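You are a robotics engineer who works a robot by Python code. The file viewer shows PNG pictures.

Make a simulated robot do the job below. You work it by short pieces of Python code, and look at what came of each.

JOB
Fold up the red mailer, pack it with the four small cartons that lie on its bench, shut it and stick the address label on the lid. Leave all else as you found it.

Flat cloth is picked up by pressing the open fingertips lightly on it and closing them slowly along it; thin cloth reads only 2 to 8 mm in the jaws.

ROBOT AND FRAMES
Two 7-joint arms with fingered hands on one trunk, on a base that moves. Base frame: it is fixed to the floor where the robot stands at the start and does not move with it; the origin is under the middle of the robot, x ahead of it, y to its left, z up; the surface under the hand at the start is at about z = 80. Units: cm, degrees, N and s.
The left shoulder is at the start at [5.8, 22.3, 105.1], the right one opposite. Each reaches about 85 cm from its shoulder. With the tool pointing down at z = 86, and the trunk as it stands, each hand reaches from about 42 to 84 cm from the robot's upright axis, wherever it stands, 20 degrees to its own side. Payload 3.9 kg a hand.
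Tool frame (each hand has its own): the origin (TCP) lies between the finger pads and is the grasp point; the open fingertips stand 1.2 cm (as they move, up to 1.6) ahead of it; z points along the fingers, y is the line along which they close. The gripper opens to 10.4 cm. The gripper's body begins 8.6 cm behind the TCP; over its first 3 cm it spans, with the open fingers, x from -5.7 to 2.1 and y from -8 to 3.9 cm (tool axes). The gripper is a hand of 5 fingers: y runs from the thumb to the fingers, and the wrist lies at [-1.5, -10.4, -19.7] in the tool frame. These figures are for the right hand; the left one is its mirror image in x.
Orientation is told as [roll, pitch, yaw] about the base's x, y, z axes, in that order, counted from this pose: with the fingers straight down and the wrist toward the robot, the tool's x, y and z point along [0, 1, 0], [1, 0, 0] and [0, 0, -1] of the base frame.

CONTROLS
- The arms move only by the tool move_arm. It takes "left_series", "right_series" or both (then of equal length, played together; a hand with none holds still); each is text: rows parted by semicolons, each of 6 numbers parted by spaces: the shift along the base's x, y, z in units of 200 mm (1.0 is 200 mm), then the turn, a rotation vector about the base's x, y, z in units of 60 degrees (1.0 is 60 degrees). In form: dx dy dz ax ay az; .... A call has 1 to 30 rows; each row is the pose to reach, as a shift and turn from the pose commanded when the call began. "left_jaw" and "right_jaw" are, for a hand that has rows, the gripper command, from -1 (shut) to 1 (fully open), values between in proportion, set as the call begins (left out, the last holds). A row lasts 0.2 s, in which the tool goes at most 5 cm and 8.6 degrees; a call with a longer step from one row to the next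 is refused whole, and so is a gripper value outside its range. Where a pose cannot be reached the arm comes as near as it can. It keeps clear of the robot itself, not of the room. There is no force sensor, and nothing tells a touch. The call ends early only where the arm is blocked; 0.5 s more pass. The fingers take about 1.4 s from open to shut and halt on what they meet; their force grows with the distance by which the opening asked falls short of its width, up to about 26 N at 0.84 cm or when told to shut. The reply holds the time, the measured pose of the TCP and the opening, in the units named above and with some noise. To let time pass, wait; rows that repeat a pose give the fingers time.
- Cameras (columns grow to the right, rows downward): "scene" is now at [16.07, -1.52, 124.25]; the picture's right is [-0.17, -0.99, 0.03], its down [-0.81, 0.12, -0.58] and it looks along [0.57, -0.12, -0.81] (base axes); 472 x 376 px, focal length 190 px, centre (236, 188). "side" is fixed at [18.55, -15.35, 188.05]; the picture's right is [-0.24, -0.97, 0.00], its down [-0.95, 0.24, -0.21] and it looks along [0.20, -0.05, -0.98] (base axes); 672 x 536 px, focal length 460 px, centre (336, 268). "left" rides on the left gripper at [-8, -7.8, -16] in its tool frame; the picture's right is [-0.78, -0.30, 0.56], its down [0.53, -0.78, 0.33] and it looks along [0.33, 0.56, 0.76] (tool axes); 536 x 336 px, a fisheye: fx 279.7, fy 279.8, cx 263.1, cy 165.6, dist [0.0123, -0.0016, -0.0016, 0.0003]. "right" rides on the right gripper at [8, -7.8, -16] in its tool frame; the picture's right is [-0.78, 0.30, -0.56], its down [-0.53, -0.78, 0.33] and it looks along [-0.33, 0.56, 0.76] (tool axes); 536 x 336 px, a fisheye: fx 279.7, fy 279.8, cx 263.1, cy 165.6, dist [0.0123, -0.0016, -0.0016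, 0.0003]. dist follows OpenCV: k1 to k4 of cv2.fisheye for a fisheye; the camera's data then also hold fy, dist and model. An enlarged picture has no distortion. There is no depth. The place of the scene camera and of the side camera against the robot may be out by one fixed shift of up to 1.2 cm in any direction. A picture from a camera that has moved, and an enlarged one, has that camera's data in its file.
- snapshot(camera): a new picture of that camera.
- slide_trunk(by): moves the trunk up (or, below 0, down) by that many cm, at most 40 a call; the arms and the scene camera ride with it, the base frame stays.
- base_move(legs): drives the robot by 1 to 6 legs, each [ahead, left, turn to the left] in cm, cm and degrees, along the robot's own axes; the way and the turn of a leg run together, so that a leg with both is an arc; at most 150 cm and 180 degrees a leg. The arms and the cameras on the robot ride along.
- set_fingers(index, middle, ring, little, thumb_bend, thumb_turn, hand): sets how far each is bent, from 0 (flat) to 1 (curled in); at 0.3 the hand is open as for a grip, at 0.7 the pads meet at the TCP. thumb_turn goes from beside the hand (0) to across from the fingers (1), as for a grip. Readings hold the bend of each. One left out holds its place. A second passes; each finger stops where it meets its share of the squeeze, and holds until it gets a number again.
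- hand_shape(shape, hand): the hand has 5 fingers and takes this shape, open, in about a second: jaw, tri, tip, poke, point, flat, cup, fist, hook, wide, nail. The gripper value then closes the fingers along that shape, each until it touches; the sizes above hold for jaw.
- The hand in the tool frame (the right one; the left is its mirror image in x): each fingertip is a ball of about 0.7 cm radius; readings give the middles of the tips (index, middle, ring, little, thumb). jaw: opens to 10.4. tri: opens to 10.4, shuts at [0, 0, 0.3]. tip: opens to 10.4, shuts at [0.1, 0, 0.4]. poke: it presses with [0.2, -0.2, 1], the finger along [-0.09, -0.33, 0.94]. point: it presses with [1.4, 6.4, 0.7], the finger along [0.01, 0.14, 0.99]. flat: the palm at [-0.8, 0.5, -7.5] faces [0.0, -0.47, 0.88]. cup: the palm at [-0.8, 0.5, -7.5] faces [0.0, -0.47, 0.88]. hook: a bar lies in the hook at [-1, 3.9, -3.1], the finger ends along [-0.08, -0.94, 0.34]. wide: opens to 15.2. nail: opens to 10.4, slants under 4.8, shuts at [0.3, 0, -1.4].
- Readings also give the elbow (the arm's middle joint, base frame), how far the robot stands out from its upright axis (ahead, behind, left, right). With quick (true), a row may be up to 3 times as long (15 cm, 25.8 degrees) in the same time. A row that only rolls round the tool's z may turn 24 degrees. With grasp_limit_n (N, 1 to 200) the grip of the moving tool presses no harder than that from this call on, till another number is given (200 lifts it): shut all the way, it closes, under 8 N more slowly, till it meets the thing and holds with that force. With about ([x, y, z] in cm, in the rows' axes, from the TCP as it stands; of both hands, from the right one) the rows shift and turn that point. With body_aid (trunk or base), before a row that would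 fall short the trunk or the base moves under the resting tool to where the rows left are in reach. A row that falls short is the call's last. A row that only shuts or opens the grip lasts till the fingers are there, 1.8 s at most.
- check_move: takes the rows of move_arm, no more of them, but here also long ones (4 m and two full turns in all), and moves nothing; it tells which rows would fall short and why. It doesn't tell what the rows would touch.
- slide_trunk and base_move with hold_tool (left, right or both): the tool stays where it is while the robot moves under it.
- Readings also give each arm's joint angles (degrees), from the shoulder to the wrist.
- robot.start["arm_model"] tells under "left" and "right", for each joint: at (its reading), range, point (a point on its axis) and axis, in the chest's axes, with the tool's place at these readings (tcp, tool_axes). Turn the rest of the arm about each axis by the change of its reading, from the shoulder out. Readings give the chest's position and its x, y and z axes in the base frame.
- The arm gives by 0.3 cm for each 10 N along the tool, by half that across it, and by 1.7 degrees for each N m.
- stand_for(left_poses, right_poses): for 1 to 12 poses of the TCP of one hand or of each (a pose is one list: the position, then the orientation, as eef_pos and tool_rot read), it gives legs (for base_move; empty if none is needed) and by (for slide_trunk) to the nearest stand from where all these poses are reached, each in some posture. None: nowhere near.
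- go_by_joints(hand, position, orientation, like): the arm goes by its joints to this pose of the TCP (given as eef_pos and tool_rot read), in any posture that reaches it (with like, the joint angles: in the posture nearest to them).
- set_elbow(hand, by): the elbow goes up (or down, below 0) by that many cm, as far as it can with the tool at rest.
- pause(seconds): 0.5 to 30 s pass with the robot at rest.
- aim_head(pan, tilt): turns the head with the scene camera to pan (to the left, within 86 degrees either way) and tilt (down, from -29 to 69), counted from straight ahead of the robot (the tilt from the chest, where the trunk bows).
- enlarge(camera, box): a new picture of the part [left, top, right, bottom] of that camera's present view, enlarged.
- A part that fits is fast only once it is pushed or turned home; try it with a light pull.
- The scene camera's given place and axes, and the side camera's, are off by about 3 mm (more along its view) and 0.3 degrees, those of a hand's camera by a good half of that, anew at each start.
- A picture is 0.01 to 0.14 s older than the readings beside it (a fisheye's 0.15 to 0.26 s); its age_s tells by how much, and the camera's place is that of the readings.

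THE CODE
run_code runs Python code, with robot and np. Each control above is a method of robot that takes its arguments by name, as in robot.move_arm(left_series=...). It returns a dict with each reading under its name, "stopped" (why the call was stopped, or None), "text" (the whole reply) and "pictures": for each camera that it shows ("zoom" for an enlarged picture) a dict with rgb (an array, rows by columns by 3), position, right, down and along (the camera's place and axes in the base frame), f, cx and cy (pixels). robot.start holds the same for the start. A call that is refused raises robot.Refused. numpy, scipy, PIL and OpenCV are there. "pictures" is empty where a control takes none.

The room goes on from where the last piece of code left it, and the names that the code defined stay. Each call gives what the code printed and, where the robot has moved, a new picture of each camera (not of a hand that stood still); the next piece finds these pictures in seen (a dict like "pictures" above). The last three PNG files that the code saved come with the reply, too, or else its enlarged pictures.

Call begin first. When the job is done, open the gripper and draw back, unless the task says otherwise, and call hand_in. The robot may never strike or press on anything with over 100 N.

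Request:
begin()

```text
The code runs in /workdir/runs/start0.
time: 0.0
left_eef_pos: [48.63, 21.09, 106.71]
left_tool_rot: [0.0, 0.1, 0.0]
left_finger_gap: 10.36
left_shape: jaw
left_bend: [0.3, 0.3, 0.3, 0.3, 0.3, 0.97]
left_fingertips: [[-0.69, 5.79, 0.26], [1.13, 5.83, 0.4], [2.78, 6.04, 0.0], [4.32, 5.72, -1.87], [0.03, -5.83, 0.25]]
left_joint angles: [97.9, 42.6, -43.5, 111.6, 68.8, -115.2, 52.7]
left_elbow: [30.81, 43.58, 105.91]
right_eef_pos: [52.47, -15.94, 101.64]
right_tool_rot: [0.0, 0.1, 0.0]
right_finger_gap: 10.35
right_shape: jaw
right_bend: [0.3, 0.3, 0.3, 0.3, 0.3, 0.97]
right_fingertips: [[0.58, 5.84, 0.29], [-1.12, 5.86, 0.42], [-2.8, 5.92, 0.0], [-4.36, 5.74, -1.91], [0.0, -5.93, 0.19]]
right_joint angles: [96.8, 38.1, -54.8, 109.1, -117.0, 106.1, -122.6]
right_elbow: [32.49, -41.32, 105.16]
trunk travel left (down, up): [-17.5, 21.6]
robot x, y, heading: [0.11, 0.3, -0.2]
stands out: [60.0, 42.4, 51.4, 48.9]
chest position: [1.95, 0.03, 105.88]
chest axes: [[0.9859, 0.0, -0.1676], [0.0, 1.0, -0.0001], [0.1676, 0.0001, 0.9859]]
head pan, tilt: [-9.8, 45.1]
at 0 s; pictures: scene, right, left, side
```

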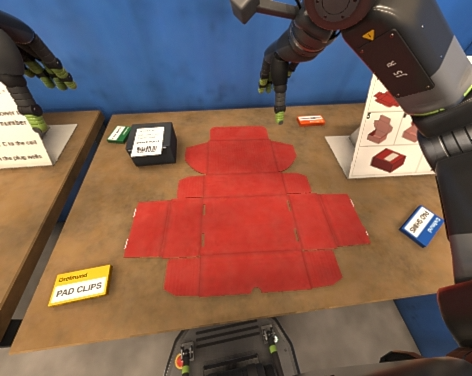

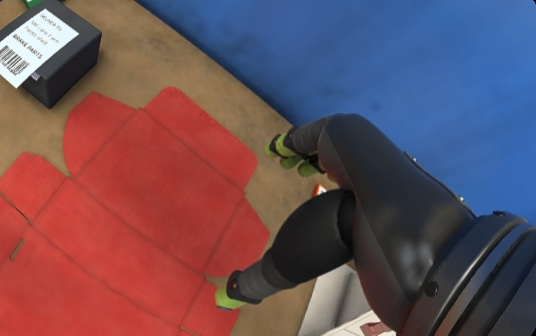

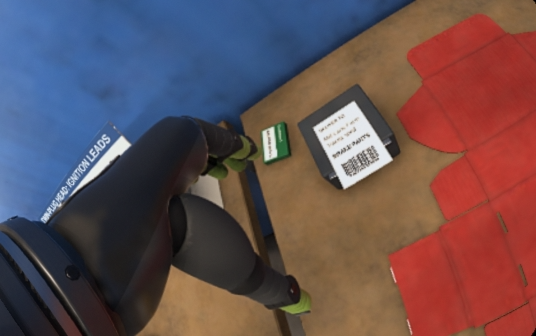

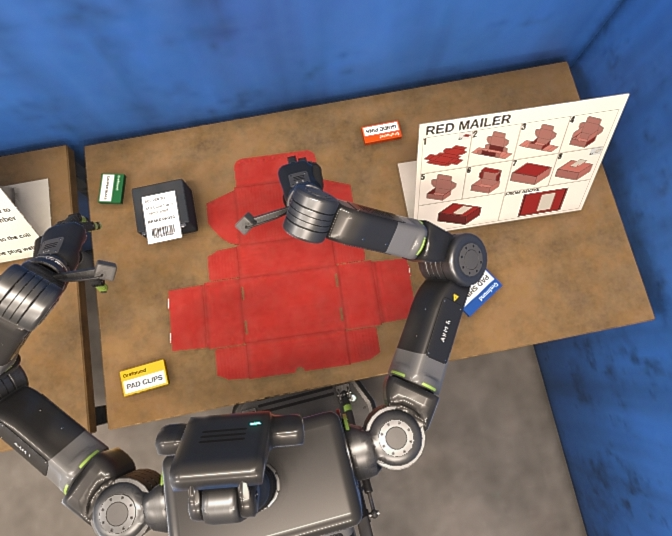

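```python
from PIL import Image
import os
print(robot.start.keys())
print(robot.start['arm_model'])
r=robot.enlarge(camera='side', box=[405,85,635,240])
Image.fromarray(r['pictures']['zoom']['rgb']).save('card.png')
print({k:(v if k!='rgb' else v.shape) for k,v in r['pictures']['zoom'].items()})
r=robot.enlarge(camera='side', box=[150,140,430,390])
Image.fromarray(r['pictures']['zoom']['rgb']).save('blank.png')
```

```text
dict_keys(['stopped', 'text', 'time', 'left_eef_pos', 'left_tool_rot', 'left_finger_gap', 'left_shape', 'left_bend', 'left_fingertips', 'left_joint angles', 'left_elbow', 'right_eef_pos', 'right_tool_rot', 'right_finger_gap', 'right_shape', 'right_bend', 'right_fingertips', 'right_joint angles', 'right_elbow', 'trunk travel left (down, up)', 'robot x, y, heading', 'stands out', 'chest position', 'chest axes', 'head pan, tilt', 'pictures', 'arm_model'])
{'left': {'at': [97.87, 42.58, -43.46, 111.59, 68.82, -115.17, 52.7], 'range': [[-66.0, 170.0], [-23.0, 147.0], [-147.0, 147.0], [2.0, 144.0], [-164.0, 164.0], [-115.0, 115.0], [-172.0, 172.0]], 'point': [[3.9, 15.34, -0.09], [3.9, 22.29, -0.09], [11.07, 28.95, 0.91], [28.51, 43.45, 4.81], [30.78, 37.37, 12.26], [32.17, 22.56, 26.46], [36.17, 22.56, 22.69]], 'axis': [[0.0, -1.0, -0.0001], [-0.138, -0.0001, 0.9904], [-0.7292, -0.6767, -0.1017], [0.5814, -0.5343, -0.6136], [-0.0673, 0.72, -0.6907], [-0.546, -0.606, -0.5785], [-0.7272, -0.0001, 0.6864]], 'slides': [False, False, False, False, False, False, False], 'tcp': [45.77, 21.07, 8.77], 'tool_axes': [[-0.0001, 1.0, 0.0], [0.9858, 0.0, 0.1677], [0.1677, 0.0001, -0.9858]]}, 'right': {'at': [96.84, 38.14, -54.83, 109.07, -116.99, 106.13, -122.59], 'range': [[-66.0, 170.0], [-23.0, 147.0], [-147.0, 147.0], [2.0, 144.0], [-164.0, 164.0], [-115.0, 115.0],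 [-172.0, 172.0]], 'point': [[3.9, -15.36, -0.09], [3.9, -22.32, -0.09], [11.57, -28.39, 0.84], [30.34, -41.26, 4.27], [33.58, -34.18, 10.35], [36.73, -17.54, 22.01], [40.73, -17.54, 18.23]], 'axis': [[0.0, -1.0, -0.0001], [0.1202, 0.0001, -0.9927], [0.7808, -0.6176, 0.0945], [-0.4515, -0.4531, 0.7687], [0.1531, 0.8093, 0.567], [-0.5784, 0.5387, -0.6126], [0.7272, 0.0001, -0.6864]], 'slides': [False, False, False, False, False, False, False], 'tcp': [50.34, -16.03, 4.31], 'tool_axes': [[0.0, 1.0, 0.0001], [0.9858, 0.0, 0.1677], [0.1677, 0.0001, -0.9858]]}}
{'position': array([ 18.55, -15.35, 188.05]), 'right': array([-0.2448, -0.9696,  0.    ]), 'down': array([-0.9478,  0.2393, -0.211 ]), 'along': array([ 0.2046, -0.0516, -0.9775]), 'f': 1343.7, 'cx': -201.6, 'cy': 576.2, 'age_s': 0.052, 'rgb': (536, 672, 3)}
at 0 s; pictures: card.png, blank.png
```

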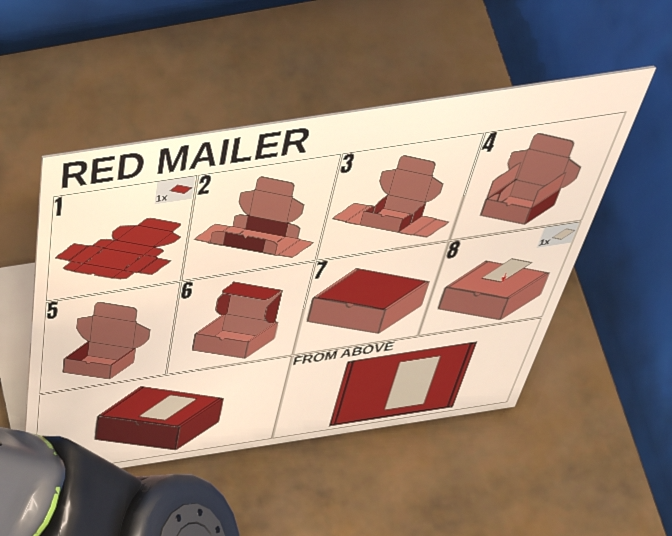

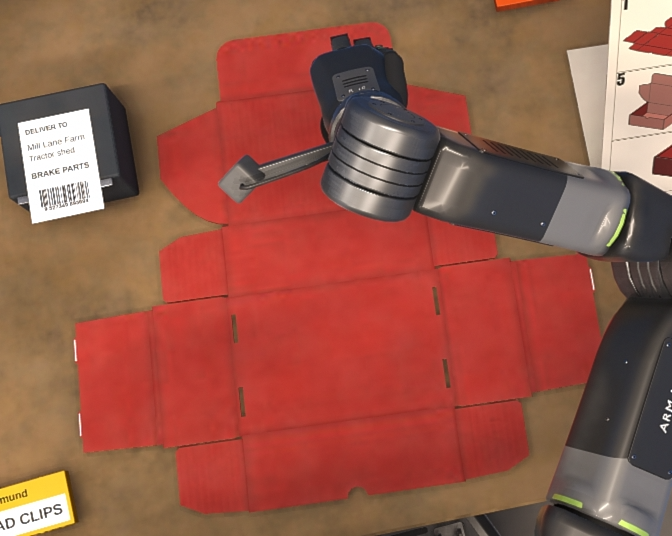

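```python
def zoom(cam,box,name=None):
    r=robot.enlarge(camera=cam, box=[int(b) for b in box])
    p=r['pictures']['zoom']
    if name: Image.fromarray(p['rgb']).save(name)
    return p
a=zoom('side',[420,125,520,205],'c1.png')
b=zoom('side',[510,110,620,195],'c2.png')
c=zoom('side',[415,160,595,235],'c3.png')
```

```text
at 0 s; pictures: c1.png, c2.png, c3.png
```

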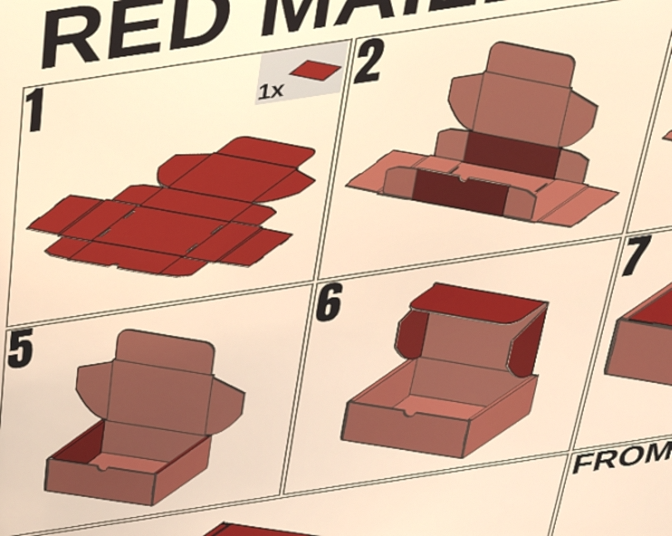

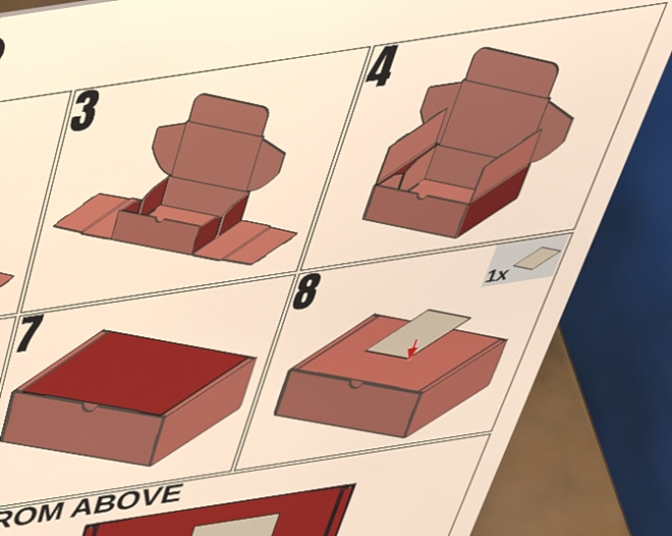

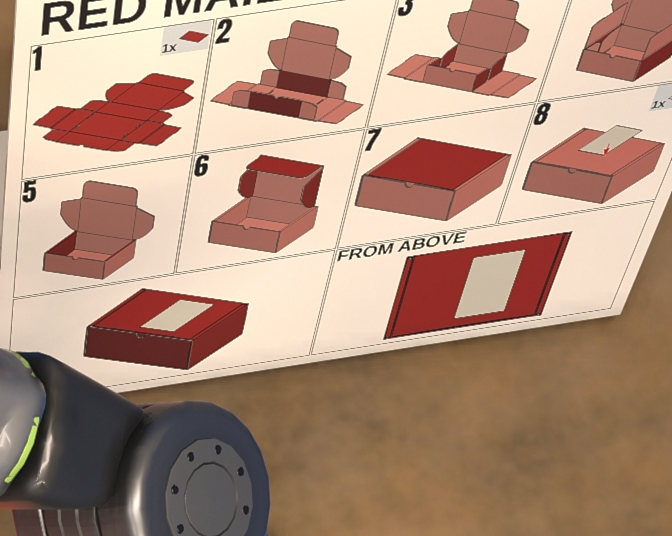

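```python
import cv2, time
np.set_printoptions(precision=2, suppress=True, linewidth=160)
def ray(p,u,v):
    if p.get('model')=='fisheye' or ('dist' in p and p['dist'] is not None and np.any(p['dist'])):
        K=np.array([[p['f'],0,p['cx']],[0,p.get('fy',p['f']),p['cy']],[0,0,1.]])
        xy=cv2.fisheye.undistortPoints(np.array([[[u,v]]],float),K,np.array(p['dist'],float).reshape(4,1))[0,0]
        x,y=xy
    else:
        x=(u-p['cx'])/p['f']; y=(v-p['cy'])/p.get('fy',p['f'])
    d=np.array(p['right'])*x+np.array(p['down'])*y+np.array(p['along'])
    return np.array(p['position'],float), d/np.linalg.norm(d)
def bp(p,u,v,z=80.):
    o,d=ray(p,u,v); return o+d*(z-o[2])/d[2]
def proj(p,X):
    X=np.atleast_2d(np.array(X,float))-np.array(p['position'])
    c=np.stack([X@np.array(p['right']),X@np.array(p['down']),X@np.array(p['along'])],1)
    if 'dist' in p and p['dist'] is not None and np.any(p['dist']):
        r=np.hypot(c[:,0],c[:,1]); th=np.arctan2(r,c[:,2]); k=p['dist']
        td=th*(1+k[0]*th**2+k[1]*th**4+k[2]*th**6+k[3]*th**8)
        return np.stack([p['cx']+p['f']*td*c[:,0]/np.maximum(r,1e-9),p['cy']+p.get('fy',p['f'])*td*c[:,1]/np.maximum(r,1e-9)],1)
    return np.stack([p['cx']+p['f']*c[:,0]/c[:,2],p['cy']+p['f']*c[:,1]/c[:,2]],1)
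def tri(*obs):
    A=np.zeros((3,3));b=np.zeros(3);R=[]
    for p,u,v in obs:
        o,d=ray(p,u,v);M=np.eye(3)-np.outer(d,d);A+=M;b+=M@o;R.append((o,d))
    X=np.linalg.solve(A,b)
    return X,[round(float(np.linalg.norm(np.cross(X-o,d))),2) for o,d in R]
P0=robot.start['pictures']
for k in P0: print(k,{a:b for a,b in P0[k].items() if a!='rgb'})
zs=zoom('side',[150,140,430,390])
for n,(u,v) in dict(bl=(229,296),br=(437,267),fl=(244,437),fr=(454,407),ftl=(248,510),ftr=(463,481),lidl=(224,226),lidtl=(216,102),L1=(76,324),L2=(84,451),R1=(589,255)).items():
    print(n,bp(zs,u,v))
sc=zoom('scene',[110,110,390,310],'s1.png')
lab=zoom('scene',[95,110,200,180],'s2.png')
```

```text
scene {'position': array([ 16.07,  -1.52, 124.25]), 'right': array([-0.17, -0.99,  0.03]), 'down': array([-0.81,  0.12, -0.58]), 'along': array([ 0.57, -0.12, -0.81]), 'f': 189.7, 'cx': 236.0, 'cy': 188.0, 'age_s': 0.028}
right {'position': array([ 44.61,  -8.02, 117.62]), 'right': array([ 0.3 , -0.78,  0.56]), 'down': array([-0.78, -0.54, -0.33]), 'along': array([ 0.56, -0.33, -0.76]), 'f': 279.7, 'cx': 263.1, 'cy': 165.6, 'fy': 279.8, 'dist': array([ 0.01, -0.  , -0.  ,  0.  ]), 'model': 'fisheye', 'age_s': 0.179}
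left {'position': array([ 41.  ,  12.98, 122.87]), 'right': array([-0.29, -0.78, -0.56]), 'down': array([-0.78,  0.53, -0.33]), 'along': array([ 0.56,  0.33, -0.76]), 'f': 279.7, 'cx': 263.1, 'cy': 165.6, 'fy': 279.8, 'dist': array([ 0.01, -0.  , -0.  ,  0.  ]), 'model': 'fisheye', 'age_s': 0.222}
side {'position': array([ 18.55, -15.35, 188.05]), 'right': array([-0.24, -0.97,  0.  ]), 'down': array([-0.95,  0.24, -0.21]), 'along': array([ 0.2 , -0.05, -0.98]), 'f': 459.9, 'cx': 336.0, 'cy': 268.0, 'age_s': 0.052}
bl [44.39  1.79 80.  ]
br [ 41.92 -21.52  80.  ]
fl [28.76  3.36 80.  ]
fr [ 26.32 -19.49  80.  ]
ftl [21.12  4.52 80.  ]
ftr [ 18.44 -18.46  80.  ]
lidl [52.45  0.71 80.  ]
lidtl [67.32 -1.39 80.  ]
L1 [45.44 18.88 80.  ]
L2 [31.52 20.41 80.  ]
R1 [ 39.08 -38.46  80.  ]
at 0 s; pictures: s1.png, s2.png
```

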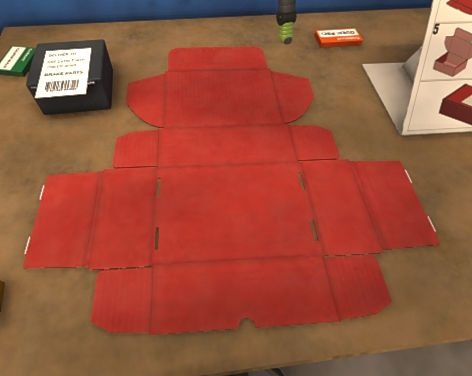

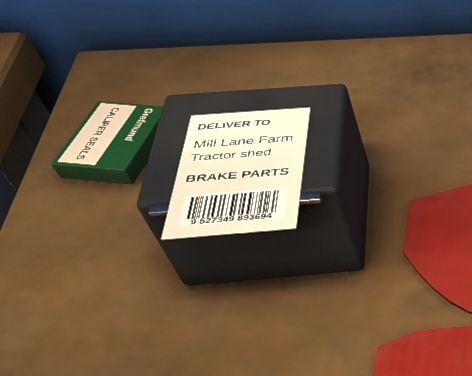

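```python
a=zoom('scene',[115,185,225,305],'s1.png')
b=zoom('scene',[275,180,385,300],'s2.png')
c=zoom('scene',[175,115,315,205],'s3.png')
```

```text
at 0 s; pictures: s1.png, s2.png, s3.png
```

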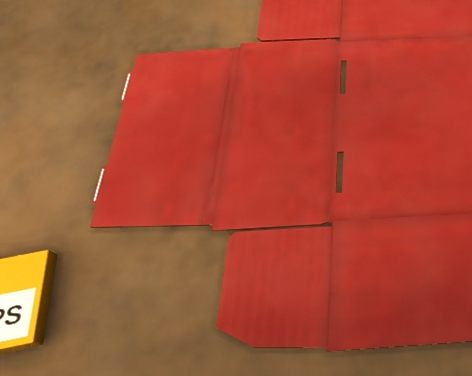

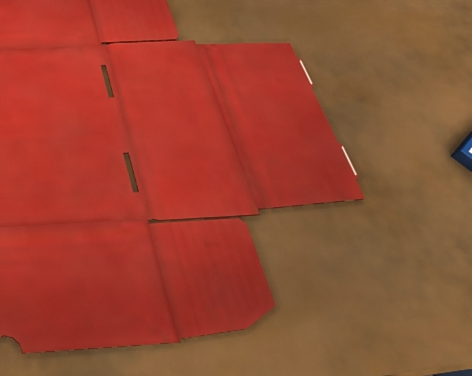

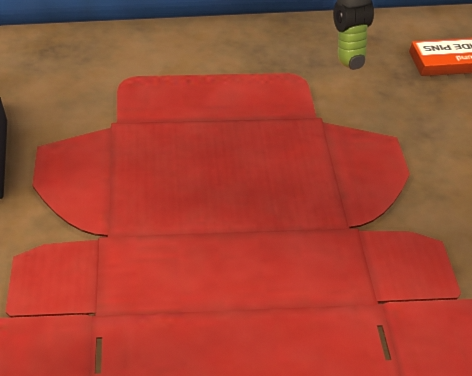

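```python
from scipy.spatial.transform import Rotation as Rot, Slerp
R0=np.array([[0,1,0],[1,0,0],[0,0,-1.]]).T
def rpy2R(r): return Rot.from_euler('xyz',r,degrees=True).as_matrix()@R0
def R2rpy(R): return Rot.from_matrix(R@R0.T).as_euler('xyz',degrees=True)
last=dict(robot.start)
cmd={}
def sync(r=None,hands=('left','right')):
    r=r or last
    for h in hands: cmd[h]=(np.array(r[h+'_eef_pos'],float),rpy2R(r[h+'_tool_rot']))
sync()
def upd(r):
    global last
    last=r
    if r.get('stopped'): print('STOPPED:',r['stopped'])
    return r
def st(r=None):
    r=r or last
    for h in ('left','right'):
        print(h,np.array(r[h+'_eef_pos']),np.array(r[h+'_tool_rot']),'gap',r[h+'_finger_gap'],r[h+'_shape'],'elb',np.array(r[h+'_elbow']),'q',np.array(r[h+'_joint angles']).round(0))
    print('t',r['time'],'base',r['robot x, y, heading'],'chest',r['chest position'])
def tips(h,r=None):
    r=r or last
    return np.array(r[h+'_eef_pos'])+np.array(r[h+'_fingertips'])@rpy2R(r[h+'_tool_rot']).T
s_sc=zoom('scene',[110,110,390,310])
sc1=zoom('scene',[115,185,225,305]); sc2=zoom('scene',[275,180,385,300]); sc3=zoom('scene',[175,115,315,205])
sd1=zoom('side',[160,265,270,385],'d1.png'); sd2=zoom('side',[320,245,430,375],'d2.png')
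```

```text
at 0 s; pictures: d1.png, d2.png
```

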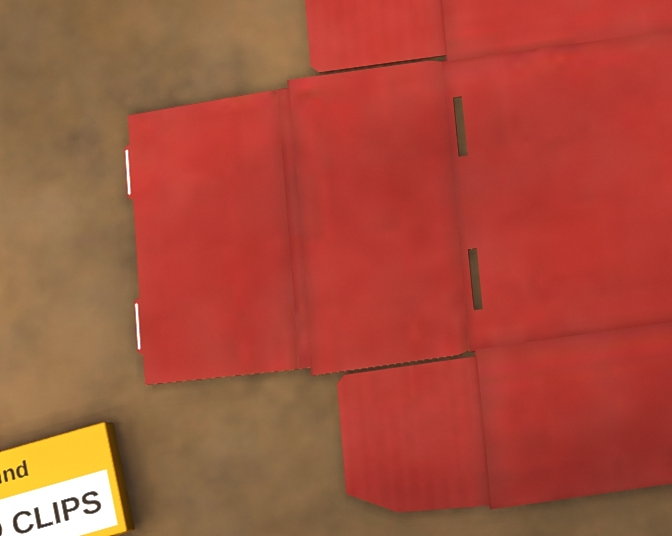

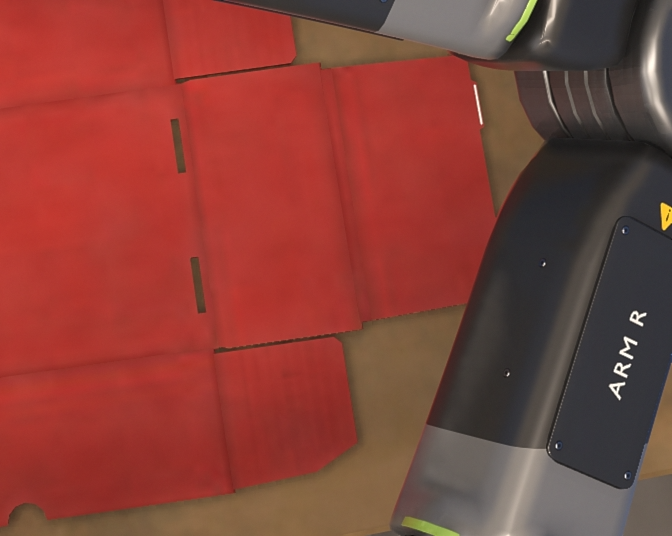

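```python
for n,a,b in [('innerfar',(128,115),(135,55)),('innernear',(146,384),(91,227)),('slot',(457,97),(344,60)),('slot2',(478,309),(339,192)),('fwtop',(491,508),(329,351)),('ear1',(346,495),(217,329)),('ear2',(396,512),(252,347)),('sidenear',(312,375),(214,230))]:
    print(n,*tri((sd1,*a),(sc1,*b)))
def poses_to_rows(h,poses):
    p0,Ra=cmd[h]; rows=[]
    for p,R in poses:
        d=(np.array(p)-p0)/20.; rv=Rot.from_matrix(R@Ra.T).as_rotvec(degrees=True)/60.
        rows.append(' '.join('%.5f'%x for x in list(d)+list(rv)))
    return '; '.join(rows)
def interp(a,b,n):
    s=Slerp([0,1],Rot.from_matrix([a[1],b[1]]))
    return [(a[0]+(b[0]-a[0])*(i+1)/n, s((i+1)/n).as_matrix()) for i in range(n)]
def asR(o): 
    o=np.array(o,float); return o if o.shape==(3,3) else rpy2R(o)
def nsteps(a,b,step,astep):
    return max(1,int(np.ceil(max(np.linalg.norm(b[0]-a[0])/step, np.degrees(Rot.from_matrix(b[1]@a[1].T).magnitude())/astep)-1e-6)))
def play(L=None,R=None,lj=None,rj=None,**kw):
    # L,R lists of (pos,Rmat); chunks of 30
    n=max(len(L or []),len(R or []))
    if L and len(L)<n: L=L+[L[-1]]*(n-len(L))
    if R and len(R)<n: R=R+[R[-1]]*(n-len(R))
    for i in range(0,n,30):
        a=dict(kw)
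        if L:
            a['left_series']=poses_to_rows('left',L[i:i+30])
            if lj is not None and i==0: a['left_jaw']=lj
        if R:
            a['right_series']=poses_to_rows('right',R[i:i+30])
            if rj is not None and i==0: a['right_jaw']=rj
        r=upd(robot.move_arm(**a))
        bad=False
        for h,S in (('left',L),('right',R)):
            if S:
                tg=S[i:i+30][-1]; cmd[h]=(np.array(tg[0],float),tg[1])
                e=np.array(r[h+'_eef_pos'])-tg[0]; ea=np.degrees(Rot.from_matrix(rpy2R(r[h+'_tool_rot'])@tg[1].T).magnitude())
                if np.linalg.norm(e)>0.35 or ea>1.5: print(h,'off by',e,round(ea,1))
        if r.get('stopped') or 'short' in r['text']:
            print(r['text'][:600]); sync(r,[h for h,S in (('left',L),('right',R)) if S]); return r
    return r
def go(L=None,R=None,step=3.,astep=7.,lj=None,rj=None,**kw):
    # L,R: waypoint (pos,ori) or list of them; None parts keep
    def norm(h,W):
        if W is None: return None
        if isinstance(W,tuple): W=[W]
        out=[];c=cmd[h]
        for p,o in W:
            c=(c[0] if p is None else np.array(p,float), c[1] if o is None else asR(o)); out.append(c)
        return out
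    L=norm('left',L);R=norm('right',R)
    m=max(len(L or []),len(R or []))
    if L: L=[cmd['left']]+L+[L[-1]]*(m-len(L))
    if R: R=[cmd['right']]+R+[R[-1]]*(m-len(R))
    LL=[];RR=[]
    for i in range(m):
        n=max([nsteps(S[i],S[i+1],step,astep) for S in (L,R) if S])
        if L: LL+=interp(L[i],L[i+1],n)
        if R: RR+=interp(R[i],R[i+1],n)
    return play(LL or None,RR or None,lj,rj,**kw)
r=upd(robot.aim_head(pan=-80,tilt=60)); Image.fromarray(robot.snapshot(camera='scene')['pictures']['scene']['rgb']).save('a.png')
r=upd(robot.aim_head(pan=80,tilt=60)); Image.fromarray(robot.snapshot(camera='scene')['pictures']['scene']['rgb']).save('b.png')
r=upd(robot.aim_head(pan=0,tilt=42))
print(r['text'])
```

```text
innerfar [45.34 18.4  81.07] [0.2, 0.2]
innernear [31.47 19.94 80.66] [0.32, 0.32]
slot [41.71  1.25 82.11] [0.18, 0.18]
slot2 [30.54  2.29 83.14] [0.16, 0.16]
fwtop [20.68  3.16 86.11] [0.15, 0.15]
ear1 [23.32 10.57 82.31] [0.33, 0.33]
ear2 [21.76  7.92 84.24] [0.26, 0.26]
sidenear [29.58 11.17 81.96] [0.34, 0.34]
time: 6.6
left_eef_pos: [48.65, 21.11, 106.74]
left_tool_rot: [0.0, 0.1, 0.0]
left_finger_gap: 10.36
left_shape: jaw
left_bend: [0.3, 0.3, 0.3, 0.3, 0.3, 0.97]
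left_fingertips: [[-0.69, 5.79, 0.26], [1.13, 5.83, 0.4], [2.78, 6.04, 0.0], [4.32, 5.72, -1.87], [0.03, -5.83, 0.25]]
left_joint angles: [97.9, 42.6, -43.5, 111.5, 68.9, -115.2, 52.6]
left_elbow: [30.81, 43.58, 105.91]
right_eef_pos: [52.48, -15.92, 101.66]
right_tool_rot: [0.0, 0.1, 0.0]
right_finger_gap: 10.35
right_shape: jaw
right_bend: [0.3, 0.3, 0.3, 0.3, 0.3, 0.97]
right_fingertips: [[0.58, 5.84, 0.29], [-1.12, 5.86, 0.42], [-2.8, 5.92, 0.0], [-4.36, 5.74, -1.91], [0.0, -5.93, 0.19]]
right_joint angles: [96.9, 38.1, -54.8, 109.0, -117.0, 106.2, -122.6]
right_elbow: [32.36, -41.06, 105.06]
trunk travel left (down, up): [-17.5, 21.6]
robot x, y, heading: [0.11, 0.3, -0.2]
stands out: [60.0, 42.4, 51.4, 48.9]
chest position: [1.95, 0.03, 105.88]
chest axes: [[0.9859, 0.0, -0.1676], [0.0, 1.0, -0.0001], [0.1676, 0.0001, 0.9859]]
head pan, tilt: [0.0, 42.0]
at 7 s; pictures: scene, side, a.png, b.png
```

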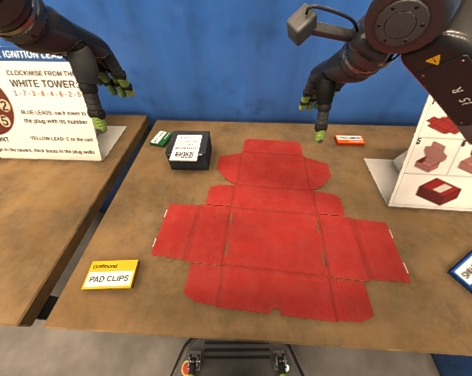

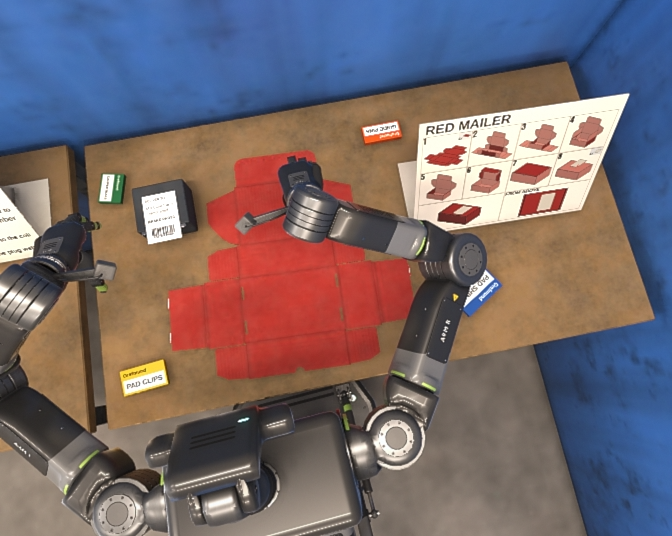

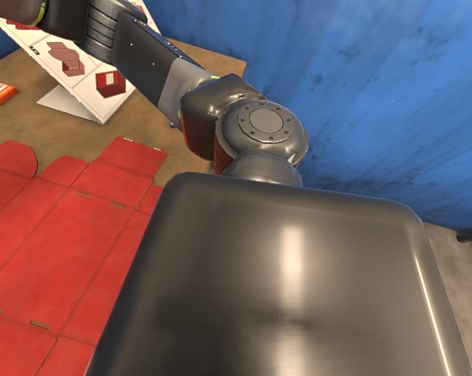

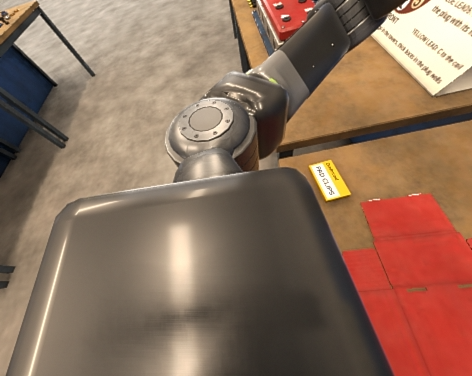

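```python
r=upd(robot.base_move(legs=[[-20,0,0],[0,-3,-6.4]])); sync(); st()
r=upd(robot.aim_head(pan=0,tilt=35))
```

```text
left [ 30.49  12.54 106.78] [-0.1  0.1 -6.4] gap 10.36 jaw elb [ 15.4   36.66 105.8 ] q [  98.   43.  -44.  112.   69. -115.   53.]
right [ 30.19 -24.62 101.67] [ 0.   0.1 -6.4] gap 10.36 jaw elb [  7.62 -47.69 105.1 ] q [  97.   38.  -55.  109. -117.  106. -123.]
t 9.1 base [-19.62, -3.0, -6.5] chest [-18.2, -3.18, 105.81]
at 10 s; pictures: scene, right, left, side
```

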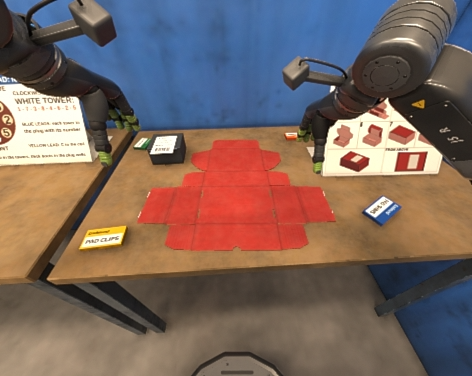

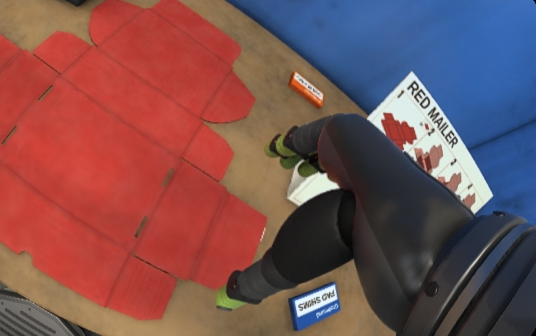

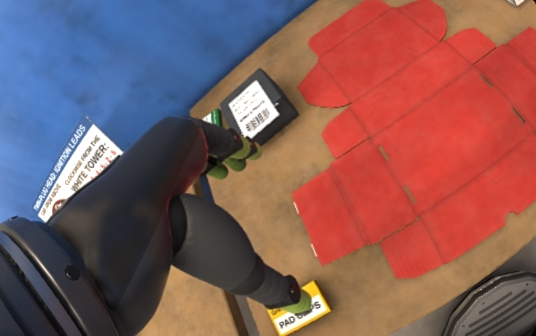

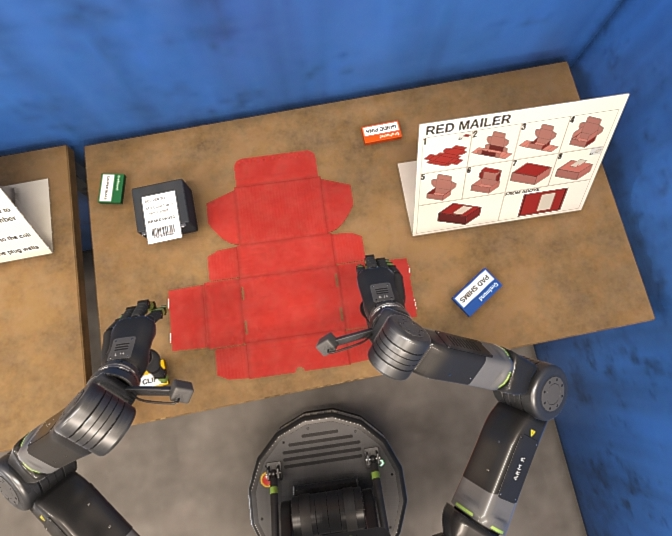

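```python
V=dict(seen)
def zs(cam,box,name=None):
    p=zoom(cam,box,name); return p
Lz=zoom('left',[280,80,536,290],'l.png'); Rz=zoom('right',[0,90,290,330],'r.png'); Sz=zoom('scene',[130,130,345,260],'s.png')
print({k:(v if k!='rgb' else v.shape) for k,v in Lz.items()})
```

```text
{'position': array([ 22.06,   5.59, 122.87]), 'right': array([-0.38, -0.74, -0.56]), 'down': array([-0.71,  0.62, -0.33]), 'along': array([ 0.59,  0.27, -0.76]), 'f': 341.5, 'cx': -20.9, 'cy': 222.8, 'age_s': 0.2, 'rgb': (536, 536, 3)}
at 10 s; pictures: l.png, r.png, s.png
```

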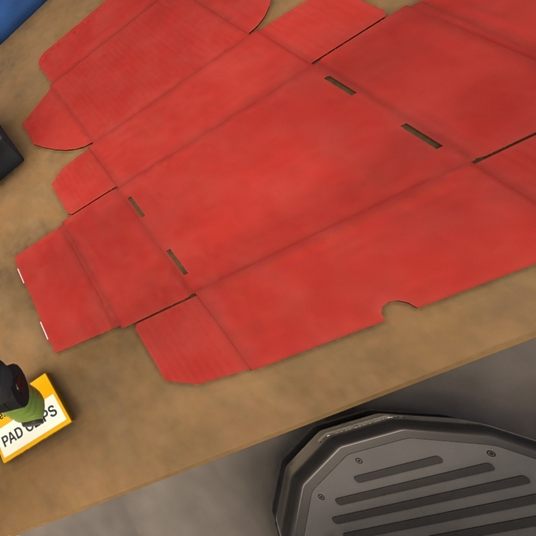

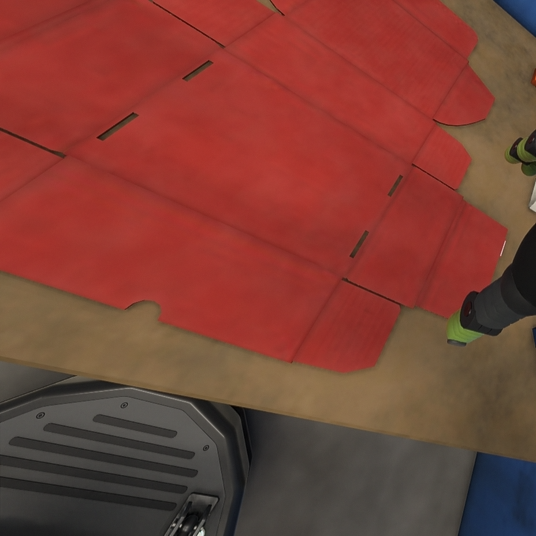

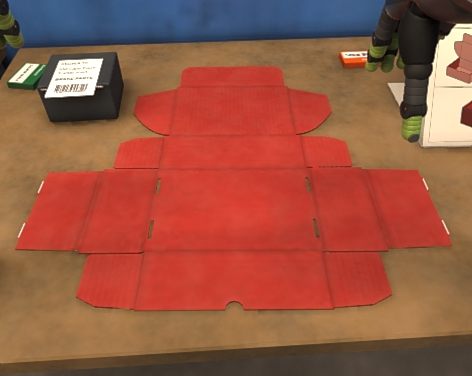

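```python
pts={'FL':((177,262),(117,126),(151,228)),'BL':((136,206),(197,70),(159,185)),'FR':((421,136),(359,244),(315,228)),'BR':((340,85),(395,185),(309,184)),
'nL':((383,316),(126,309),(225,309)),'nR':((418,308),(160,319),(244,309))}
for n,(a,b,c) in pts.items():
    X,e=tri((Lz,*a),(Rz,*b)); print(n,X,e,'scene proj',proj(Sz,X)[0],c, tri((Lz,*a),(Rz,*b),(Sz,*c)))
for n,a,c in [('fwTL',(251,370),(135,309)),('earL1',(168,380),(76,297)),('earL2',(199,383),(97,308)),('innerLn',(56,352),(15,249)),('innerLf',(15,256),(47,172)),('sideLn',(122,328),(79,253)),('bearL',(53,185),(120,144)),('lidflapL',(25,124),(136,95))]:
    print(n,*tri((Lz,*a),(Sz,*c)))
for n,a,c in [('fwTR',(292,362),(334,307)),('earR1',(375,366),(391,295)),('earR2',(343,372),(372,305)),('innerRf',(507,229),(417,169)),('sideRn',(414,308),(389,251)),('bearR',(472,160),(345,141)),('lidflapR',(494,101),(328,95))]:
    print(n,*tri((Rz,*a),(Sz,*c)))
l2=zoom('left',[290,170,420,290],'l.png'); r2=zoom('right',[90,220,230,330],'r.png'); s2=zoom('scene',[150,205,240,275],'s.png')
```

```text
FL [33.08  2.38 80.39] [0.2, 0.2] scene proj [150.02 229.37] (151, 228) (array([33.05,  2.29, 80.61]), [0.25, 0.17, 0.1])
BL [41.15  1.46 80.56] [0.14, 0.14] scene proj [157.63 185.37] (159, 185) (array([41.12,  1.37, 80.64]), [0.17, 0.13, 0.13])
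FR [ 30.61 -19.81  80.59] [0.18, 0.18] scene proj [314.1  228.37] (315, 228) (array([ 30.6 , -19.85,  80.63]), [0.19, 0.18, 0.09])
BR [ 38.6  -20.63  80.79] [0.16, 0.16] scene proj [306.28 184.68] (309, 184) (array([ 38.61, -20.78,  80.8 ]), [0.22, 0.2, 0.28])
nL [20.58 -6.52 80.48] [0.11, 0.11] scene proj [223.9  307.32] (225, 309) (array([20.54, -6.56, 80.26]), [0.08, 0.17, 0.1])
nR [20.19 -8.67 80.18] [0.29, 0.29] scene proj [242.57 309.71] (244, 309) (array([20.2 , -8.72, 80.26]), [0.3, 0.29, 0.12])
fwTL [21.42  3.9  80.55] [0.16, 0.16]
earL1 [23.76 10.73 80.64] [0.02, 0.02]
earL2 [22.38  8.41 79.97] [0.11, 0.11]
innerLn [31.83 19.85 80.36] [0.0, 0.0]
innerLf [45.59 18.21 80.93] [0.11, 0.11]
sideLn [30.18 11.46 80.44] [0.07, 0.07]
bearL [51.19  7.76 80.76] [0.01, 0.01]
lidflapL [62.09  5.31 82.92] [0.07, 0.07]
fwTR [ 19.27 -19.15  80.41] [0.17, 0.17]
earR1 [ 20.18 -26.56  80.02] [0.13, 0.13]
earR2 [ 19.2  -23.8   80.01] [0.16, 0.16]
innerRf [ 39.58 -37.91  81.18] [0.26, 0.26]
sideRn [ 26.24 -28.56  80.15] [0.21, 0.21]
bearR [ 47.2  -29.13  81.29] [0.03, 0.03]
lidflapR [ 58.37 -29.11  82.8 ] [0.07, 0.07]
at 10 s; pictures: l.png, r.png, s.png
```

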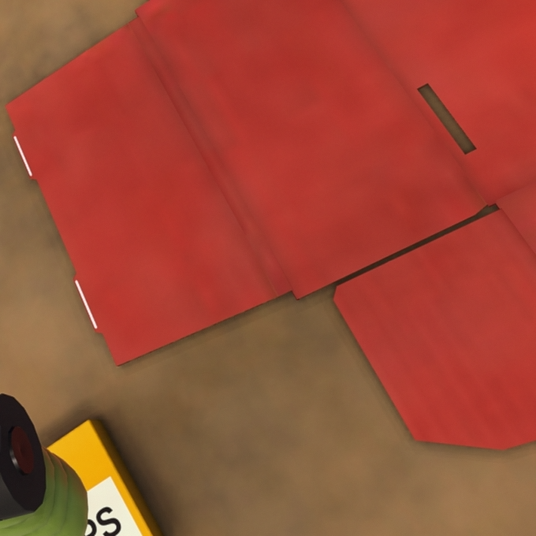

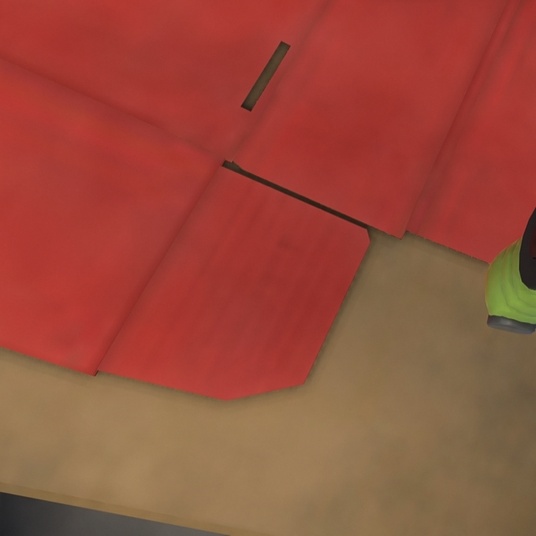

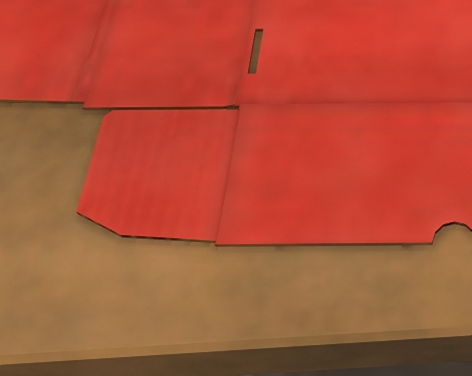

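```python
TH=-6.5
C0=np.array([35.86,-9.15,80.])
def Rz_(a): return Rot.from_euler('z',a,degrees=True).as_matrix()
BX={'c':C0.copy(),'th':TH}
def W(u,v,w): return BX['c']+Rz_(BX['th'])@np.array([u,v,w],float)
def B(X): return (np.array(X)-BX['c'])@Rz_(BX['th'])
def O(r,p,y): return Rz_(BX['th'])@rpy2R([r,p,y])
def chk(L=None,R=None):
    a={}
    for h,S in (('left',L),('right',R)):
        if S is not None:
            if isinstance(S,tuple): S=[S]
            a[h+'_series']=poses_to_rows(h,[(np.array(p,float),asR(o)) for p,o in S])
    r=robot.check_move(**a); print(r['text'] if isinstance(r,dict) else r); return r
r=chk(R=(W(-16,-12,8),O(0,-60,0)))
print(r.keys())
r=chk(R=(W(-8,-22,8),O(0,-60,40)))
r=chk(R=(W(-16,0,2),O(0,-30,0)))
r=chk(R=(W(-16,0,2),O(0,0,0)))
```

```text
right hand would fall short: row 1 (row 1: joint 4 at its end (1 is at the shoulder); short by 9.9 cm and 32.0 degrees; the last pose is in reach with the trunk moved by 5.0 cm; with body_aid the robot looks for a place from which the rows are in reach)
right fingertips at the last pose, as now bent (base frame): [[21.7, -19.1, 92.9], [21.6, -20.8, 92.9], [21.1, -22.4, 93.1], [19.2, -23.7, 93.9], [15.7, -19.0, 82.8]]
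dict_keys(['stopped', 'text', 'right hand would fall short', 'right fingertips at the last pose, as now bent (base frame)', 'pictures'])
every row is in reach
right fingertips at the last pose, as now bent (base frame): [[27.6, -27.9, 92.9], [28.6, -29.2, 92.9], [29.3, -30.9, 93.1], [28.7, -33.1, 93.9], [23.0, -31.7, 82.8]]
every row is in reach
right fingertips at the last pose, as now bent (base frame): [[25.0, -7.4, 84.6], [25.0, -9.1, 84.6], [24.6, -10.7, 84.9], [23.3, -12.1, 86.5], [14.8, -6.8, 78.9]]
every row is in reach
right fingertips at the last pose, as now bent (base frame): [[25.7, -7.4, 81.7], [25.6, -9.1, 81.6], [25.4, -10.8, 82.0], [25.0, -12.3, 83.9], [14.0, -6.7, 81.8]]
at 10 s; pictures: scene, side
```

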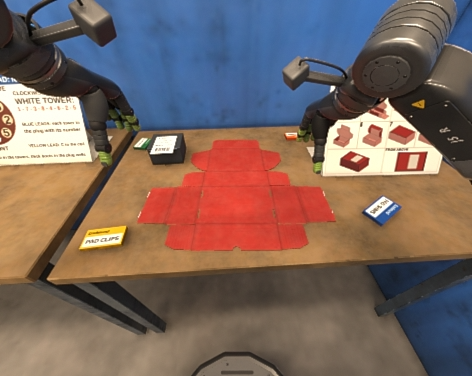

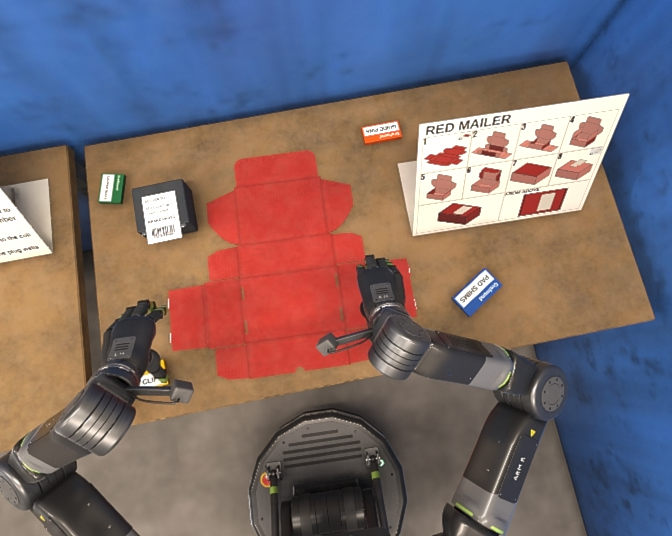

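```python
r=go(R=(W(-5,-8,20),O(0,0,70)))
for s in ['nail','poke','point','flat','hook','tip','fist','nail']:
    r=upd(robot.hand_shape(shape=s,hand='right')); print(s,r['right_bend'],r['right_fingertips'],r['right_finger_gap'])
r=go(R=(None,None),rj=-0.4); r=upd(robot.pause(seconds=1)); print(r['right_bend'],r['right_fingertips'],r['right_finger_gap'])
st()
p=robot.snapshot(camera='scene')['pictures']['scene']
c=proj(p,cmd['right'][0]+[0,0,5])[0]; zoom('scene',[c[0]-55,c[1]-55,c[0]+55,c[1]+45],'s.png');
```

```text
right off by [-0.14 -1.84  0.43] 16.2
time: 12.8
left_eef_pos: [30.5, 12.56, 106.76]
left_tool_rot: [-0.1, 0.1, -6.4]
left_finger_gap: 10.36
left_shape: jaw
left_bend: [0.3, 0.3, 0.3, 0.3, 0.3, 0.97]
left_fingertips: [[-0.69, 5.79, 0.26], [1.13, 5.83, 0.4], [2.78, 6.04, 0.0], [4.32, 5.72, -1.87], [0.03, -5.83, 0.25]]
left_joint angles: [97.9, 42.6, -43.4, 111.5, 68.9, -115.2, 52.6]
left_elbow: [15.4, 36.66, 105.8]
right_eef_pos: [29.85, -18.37, 100.43]
right_tool_rot: [0.2, 0.2, 47.3]
right_finger_gap: 10.36
right_shape: jaw
right_bend: [0.3, 0.3, 0.3, 0.3, 0.3, 0.97]
right_fingertips: [[0.58, 5.84, 0.29], [-1.12, 5.86, 0.42], [-2
nail [0.31, 0.92, 0.94, 0.93, 0.3, 0.97] [[0.05, 5.73, 0.28], [-0.9, -0.23, -4.63], [-2.51, -0.72, -5.29], [-3.57, -0.84, -5.69], [0.0, -5.93, 0.19]] 10.35
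poke [0.66, 0.9, 0.92, 0.93, 1.0, 0.94] [[0.13, 0.71, 0.49], [-0.88, -0.39, -4.23], [-2.53, -0.66, -4.89], [-3.85, -1.0, -5.59], [1.08, 0.0, -3.86]] 0.01
point [0.28, 0.99, 0.98, 0.96, 1.0, 0.62] [[1.36, 6.39, -0.1], [-1.05, -0.71, -5.57], [-2.51, -0.85, -6.0], [-3.87, -1.12, -6.07], [1.72, 3.33, -2.72]] 0.01
flat [0.01, 0.06, 0.08, 0.16, 0.34, 0.09] [[1.2, 9.51, -2.29], [-1.16, 9.89, -1.24], [-3.33, 8.98, -1.6], [-5.69, 6.57, -2.66], [4.04, 5.62, -4.73]] 9.6
hook [0.57, 0.48, 0.56, 0.63, 0.77, 0.15] [[0.82, 3.51, -1.45], [-1.11, 4.07, -0.81], [-2.79, 3.31, -1.45], [-4.81, 2.33, -2.9], [4.9, 4.89, -4.22]] 3.98
tip [0.32, 0.9, 0.93, 0.93, 0.34, 0.93] [[0.03, 5.67, 0.34], [-0.92, -0.2, -4.25], [-2.52, -0.69, -5.29], [-3.81, -0.77, -5.84], [0.73, -5.49, 0.3]] 9.27
fist [0.99, 0.98, 0.98, 0.96, 0.88, 0.65] [[0.59, -0.59, -5.74], [-1.04, -0.74, -5.52], [-2.47, -1.01, -6.03], [-3.82, -1.09, -6.12], [2.14, 2.04, -1.99]] 0.0
nail [0.34, 0.94, 0.97, 0.97, 0.34, 0.97] [[0.1, 5.48, 0.28], [-0.96, -0.54, -4.85], [-2.55, -0.83, -5.87], [-3.54, -0.86, -6.27], [0.26, -5.54, 0.2]] 9.09
[0.7, 0.93, 0.95, 0.96, 0.5, 1.0] [[0.21, 2.24, -1.39], [-0.91, -0.4, -4.73], [-2.49, -0.68, -5.62], [-3.52, -0.78, -6.18], [0.24, -2.34, -1.43]] 3.1
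left [ 30.5   12.56 106.76] [-0.1  0.1 -6.4] gap 10.36 jaw elb [ 15.4   36.66 105.8 ] q [  98.   43.  -43.  112.   69. -115.   53.]
right [ 29.86 -18.36 100.45] [ 0.2  0.2 47.2] gap 3.1 nail elb [  7.64 -47.68 105.4 ] q [  98.   39.  -60.  100.  -91.   83. -172.]
t 25.2 base [-19.62, -3.0, -6.5] chest [-18.18, -3.17, 105.79]
at 25 s; pictures: scene, right, side, s.png
```

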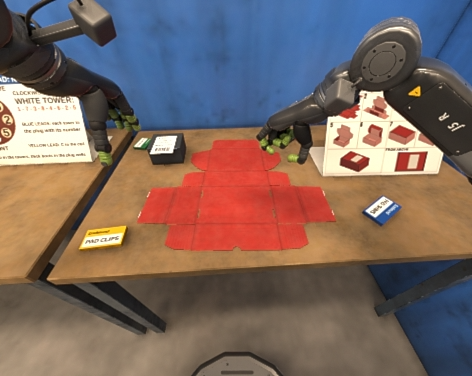

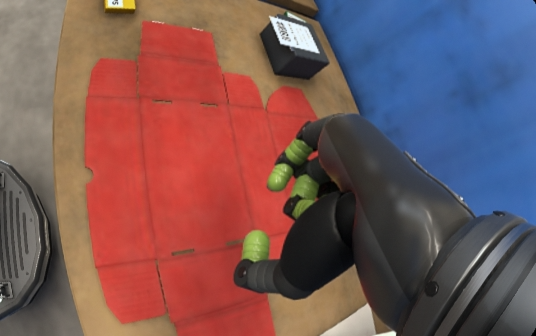

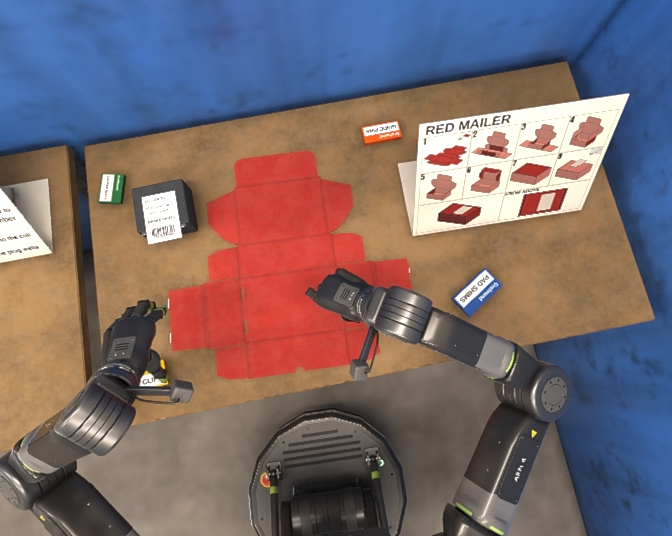

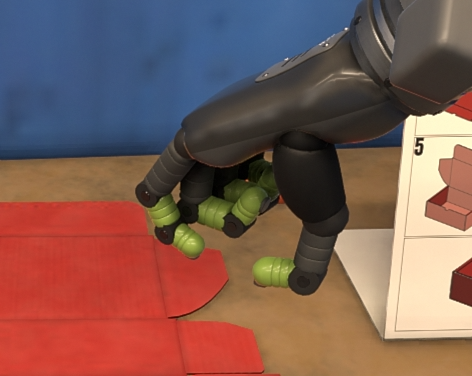

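```python
from scipy.optimize import least_squares
AM=robot.start['arm_model']
def chestT(r=None):
    r=r or last
    return np.array(r['chest position'],float), np.array(r['chest axes'],float).T
def rod(a,t):
    K=np.array([[0,-a[2],a[1]],[a[2],0,-a[0]],[-a[1],a[0],0]]); return np.eye(3)+np.sin(t)*K+(1-np.cos(t))*K@K
AMn={h:dict(at=np.array(AM[h]['at']),pt=np.array(AM[h]['point']),ax=np.array([np.array(a)/np.linalg.norm(a) for a in AM[h]['axis']]),rng=np.array(AM[h]['range']),tcp=np.array(AM[h]['tcp']),R=Rot.from_matrix(np.array(AM[h]['tool_axes']).T).as_matrix()) for h in AM}
def fk(h,q,ch=None):
    m=AMn[h]; cp,cR=ch or chestT()
    R=np.eye(3);t=np.zeros(3);J=[];A=[]
    for i in range(7):
        J.append(cp+cR@(R@m['pt'][i]+t)); A.append(cR@R@m['ax'][i])
        Ri=rod(m['ax'][i],np.radians(q[i]-m['at'][i])); ti=m['pt'][i]-Ri@m['pt'][i]
        t=R@ti+t; R=R@Ri
    return cp+cR@(R@m['tcp']+t), cR@R@m['R'], np.array(J), np.array(A)
for h in ('left','right'):
    p,R,J,A=fk(h,last[h+'_joint angles']); print(h,p,R2rpy(R),last[h+'_eef_pos'],last[h+'_tool_rot']); print('joints in tool',(J[4:]-p)@R, A[4:]@R); print('elbow',J[3],last[h+'_elbow'])
def ik(h,p,R,q0,ch=None,wq=0.01):
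    m=AMn[h]; lo=m['rng'][:,0]+1;hi=m['rng'][:,1]-1; q0=np.clip(np.array(q0,float),lo+.1,hi-.1)
    def f(q):
        pp,RR,J,A=fk(h,q,ch); return np.r_[pp-p,Rot.from_matrix(RR@R.T).as_rotvec()*30,wq*(q-q0)]
    s=least_squares(f,q0,bounds=(lo,hi)); return s.x,np.linalg.norm(s.fun[:6])
QN=[70,35,-40,100,60,-90,50]
for h,v in (('left',18),('right',-18)):
    for pit in (0,-20,-40):
      for yaw in (-45,0,45,90):
        q,e=ik(h,W(0,v,8),O(0,pit,yaw if h=='right' else -yaw),QN); print(h,pit,yaw,q.round(0),round(e,2))
```

```text
left [ 30.46  12.64 106.79] [-0.02  0.06 -6.4 ] [30.5, 12.56, 106.76] [-0.1, 0.1, -6.4]
joints in tool [[ 16.28 -14.2   -5.93]
 [  1.49 -10.44 -19.72]
 [  1.49  -7.13 -15.33]] [[ 0.72 -0.18  0.67]
 [-0.61 -0.63  0.48]
 [ 0.   -0.6  -0.8 ]]
elbow [ 15.36  36.82 105.76] [15.4, 36.66, 105.8]
right [ 29.81 -18.39 100.4 ] [ 0.04  0.08 47.27] [29.86, -18.36, 100.45] [0.2, 0.2, 47.2]
joints in tool [[ -4.24 -28.18  -9.69]
 [ -1.51 -10.45 -19.73]
 [ -1.51  -7.14 -15.33]] [[ 0.13  0.86 -0.49]
 [ 0.99 -0.11  0.08]
 [-0.    0.6   0.8 ]]
elbow [  7.49 -47.79 105.27] [7.64, -47.68, 105.4]
left 0 -45 [  89.   32.  -72.  100.   46. -114.   98.] 0.03
left 0 0 [ 72.  38. -49. 108.  44. -95.  49.] 0.01
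left 0 45 [ 69.  40. -40.  98.  71. -83.  -4.] 0.02
left 0 90 [  73.   29.  -33.   75.   86. -102.  -54.] 0.04
left -20 -45 [ 101.   29.  -95.  107.   39. -114.  113.] 0.06
left -20 0 [ 62.  43. -48. 122.  24. -84.  55.] 0.02
left -20 45 [ 53.  47. -30. 107.  73. -61.  -8.] 0.03
left -20 90 [  64.   28.  -18.   71.   94. -100.  -61.] 0.04
left -40 -45 [  52.   13.  -50.  109.  -42. -114.   61.] 0.05
left -40 0 [ 47.  45. -47. 128.  -5. -71.  63.] 0.03
left -40 45 [ 33.  41. -11. 109.  78. -47. -25.] 0.05
left -40 90 [  58.   23.   -4.   65.  100. -101.  -68.] 0.05
right 0 -45 [  90.   32.  -72.  100.   46. -114.   99.] 0.04
right 0 0 [ 72.  38. -49. 108.  44. -96.  49.] 0.01
right 0 45 [ 69.  40. -40.  98.  70. -83.  -3.] 0.02
right 0 90 [  73.   29.  -33.   75.   86. -101.  -54.] 0.04
right -20 -45 [ 101.   29.  -96.  107.   40. -114.  114.] 0.06
right -20 0 [ 62.  43. -48. 122.  23. -85.  56.] 0.02
right -20 45 [ 53.  47. -30. 107.  72. -61.  -8.] 0.03
right -20 90 [ 64.  28. -18.  72.  94. -99. -61.] 0.04
right -40 -45 [  51.   12.  -50.  108.  -43. -114.   61.] 0.05
right -40 0 [ 47.  45. -47. 128.  -6. -72.  63.] 0.03
right -40 45 [ 33.  42. -12. 110.  78. -46. -24.] 0.05
right -40 90 [  57.   23.   -4.   66.  100. -101.  -68.] 0.05
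at 25 s; pictures: none, as the robot has not moved
```

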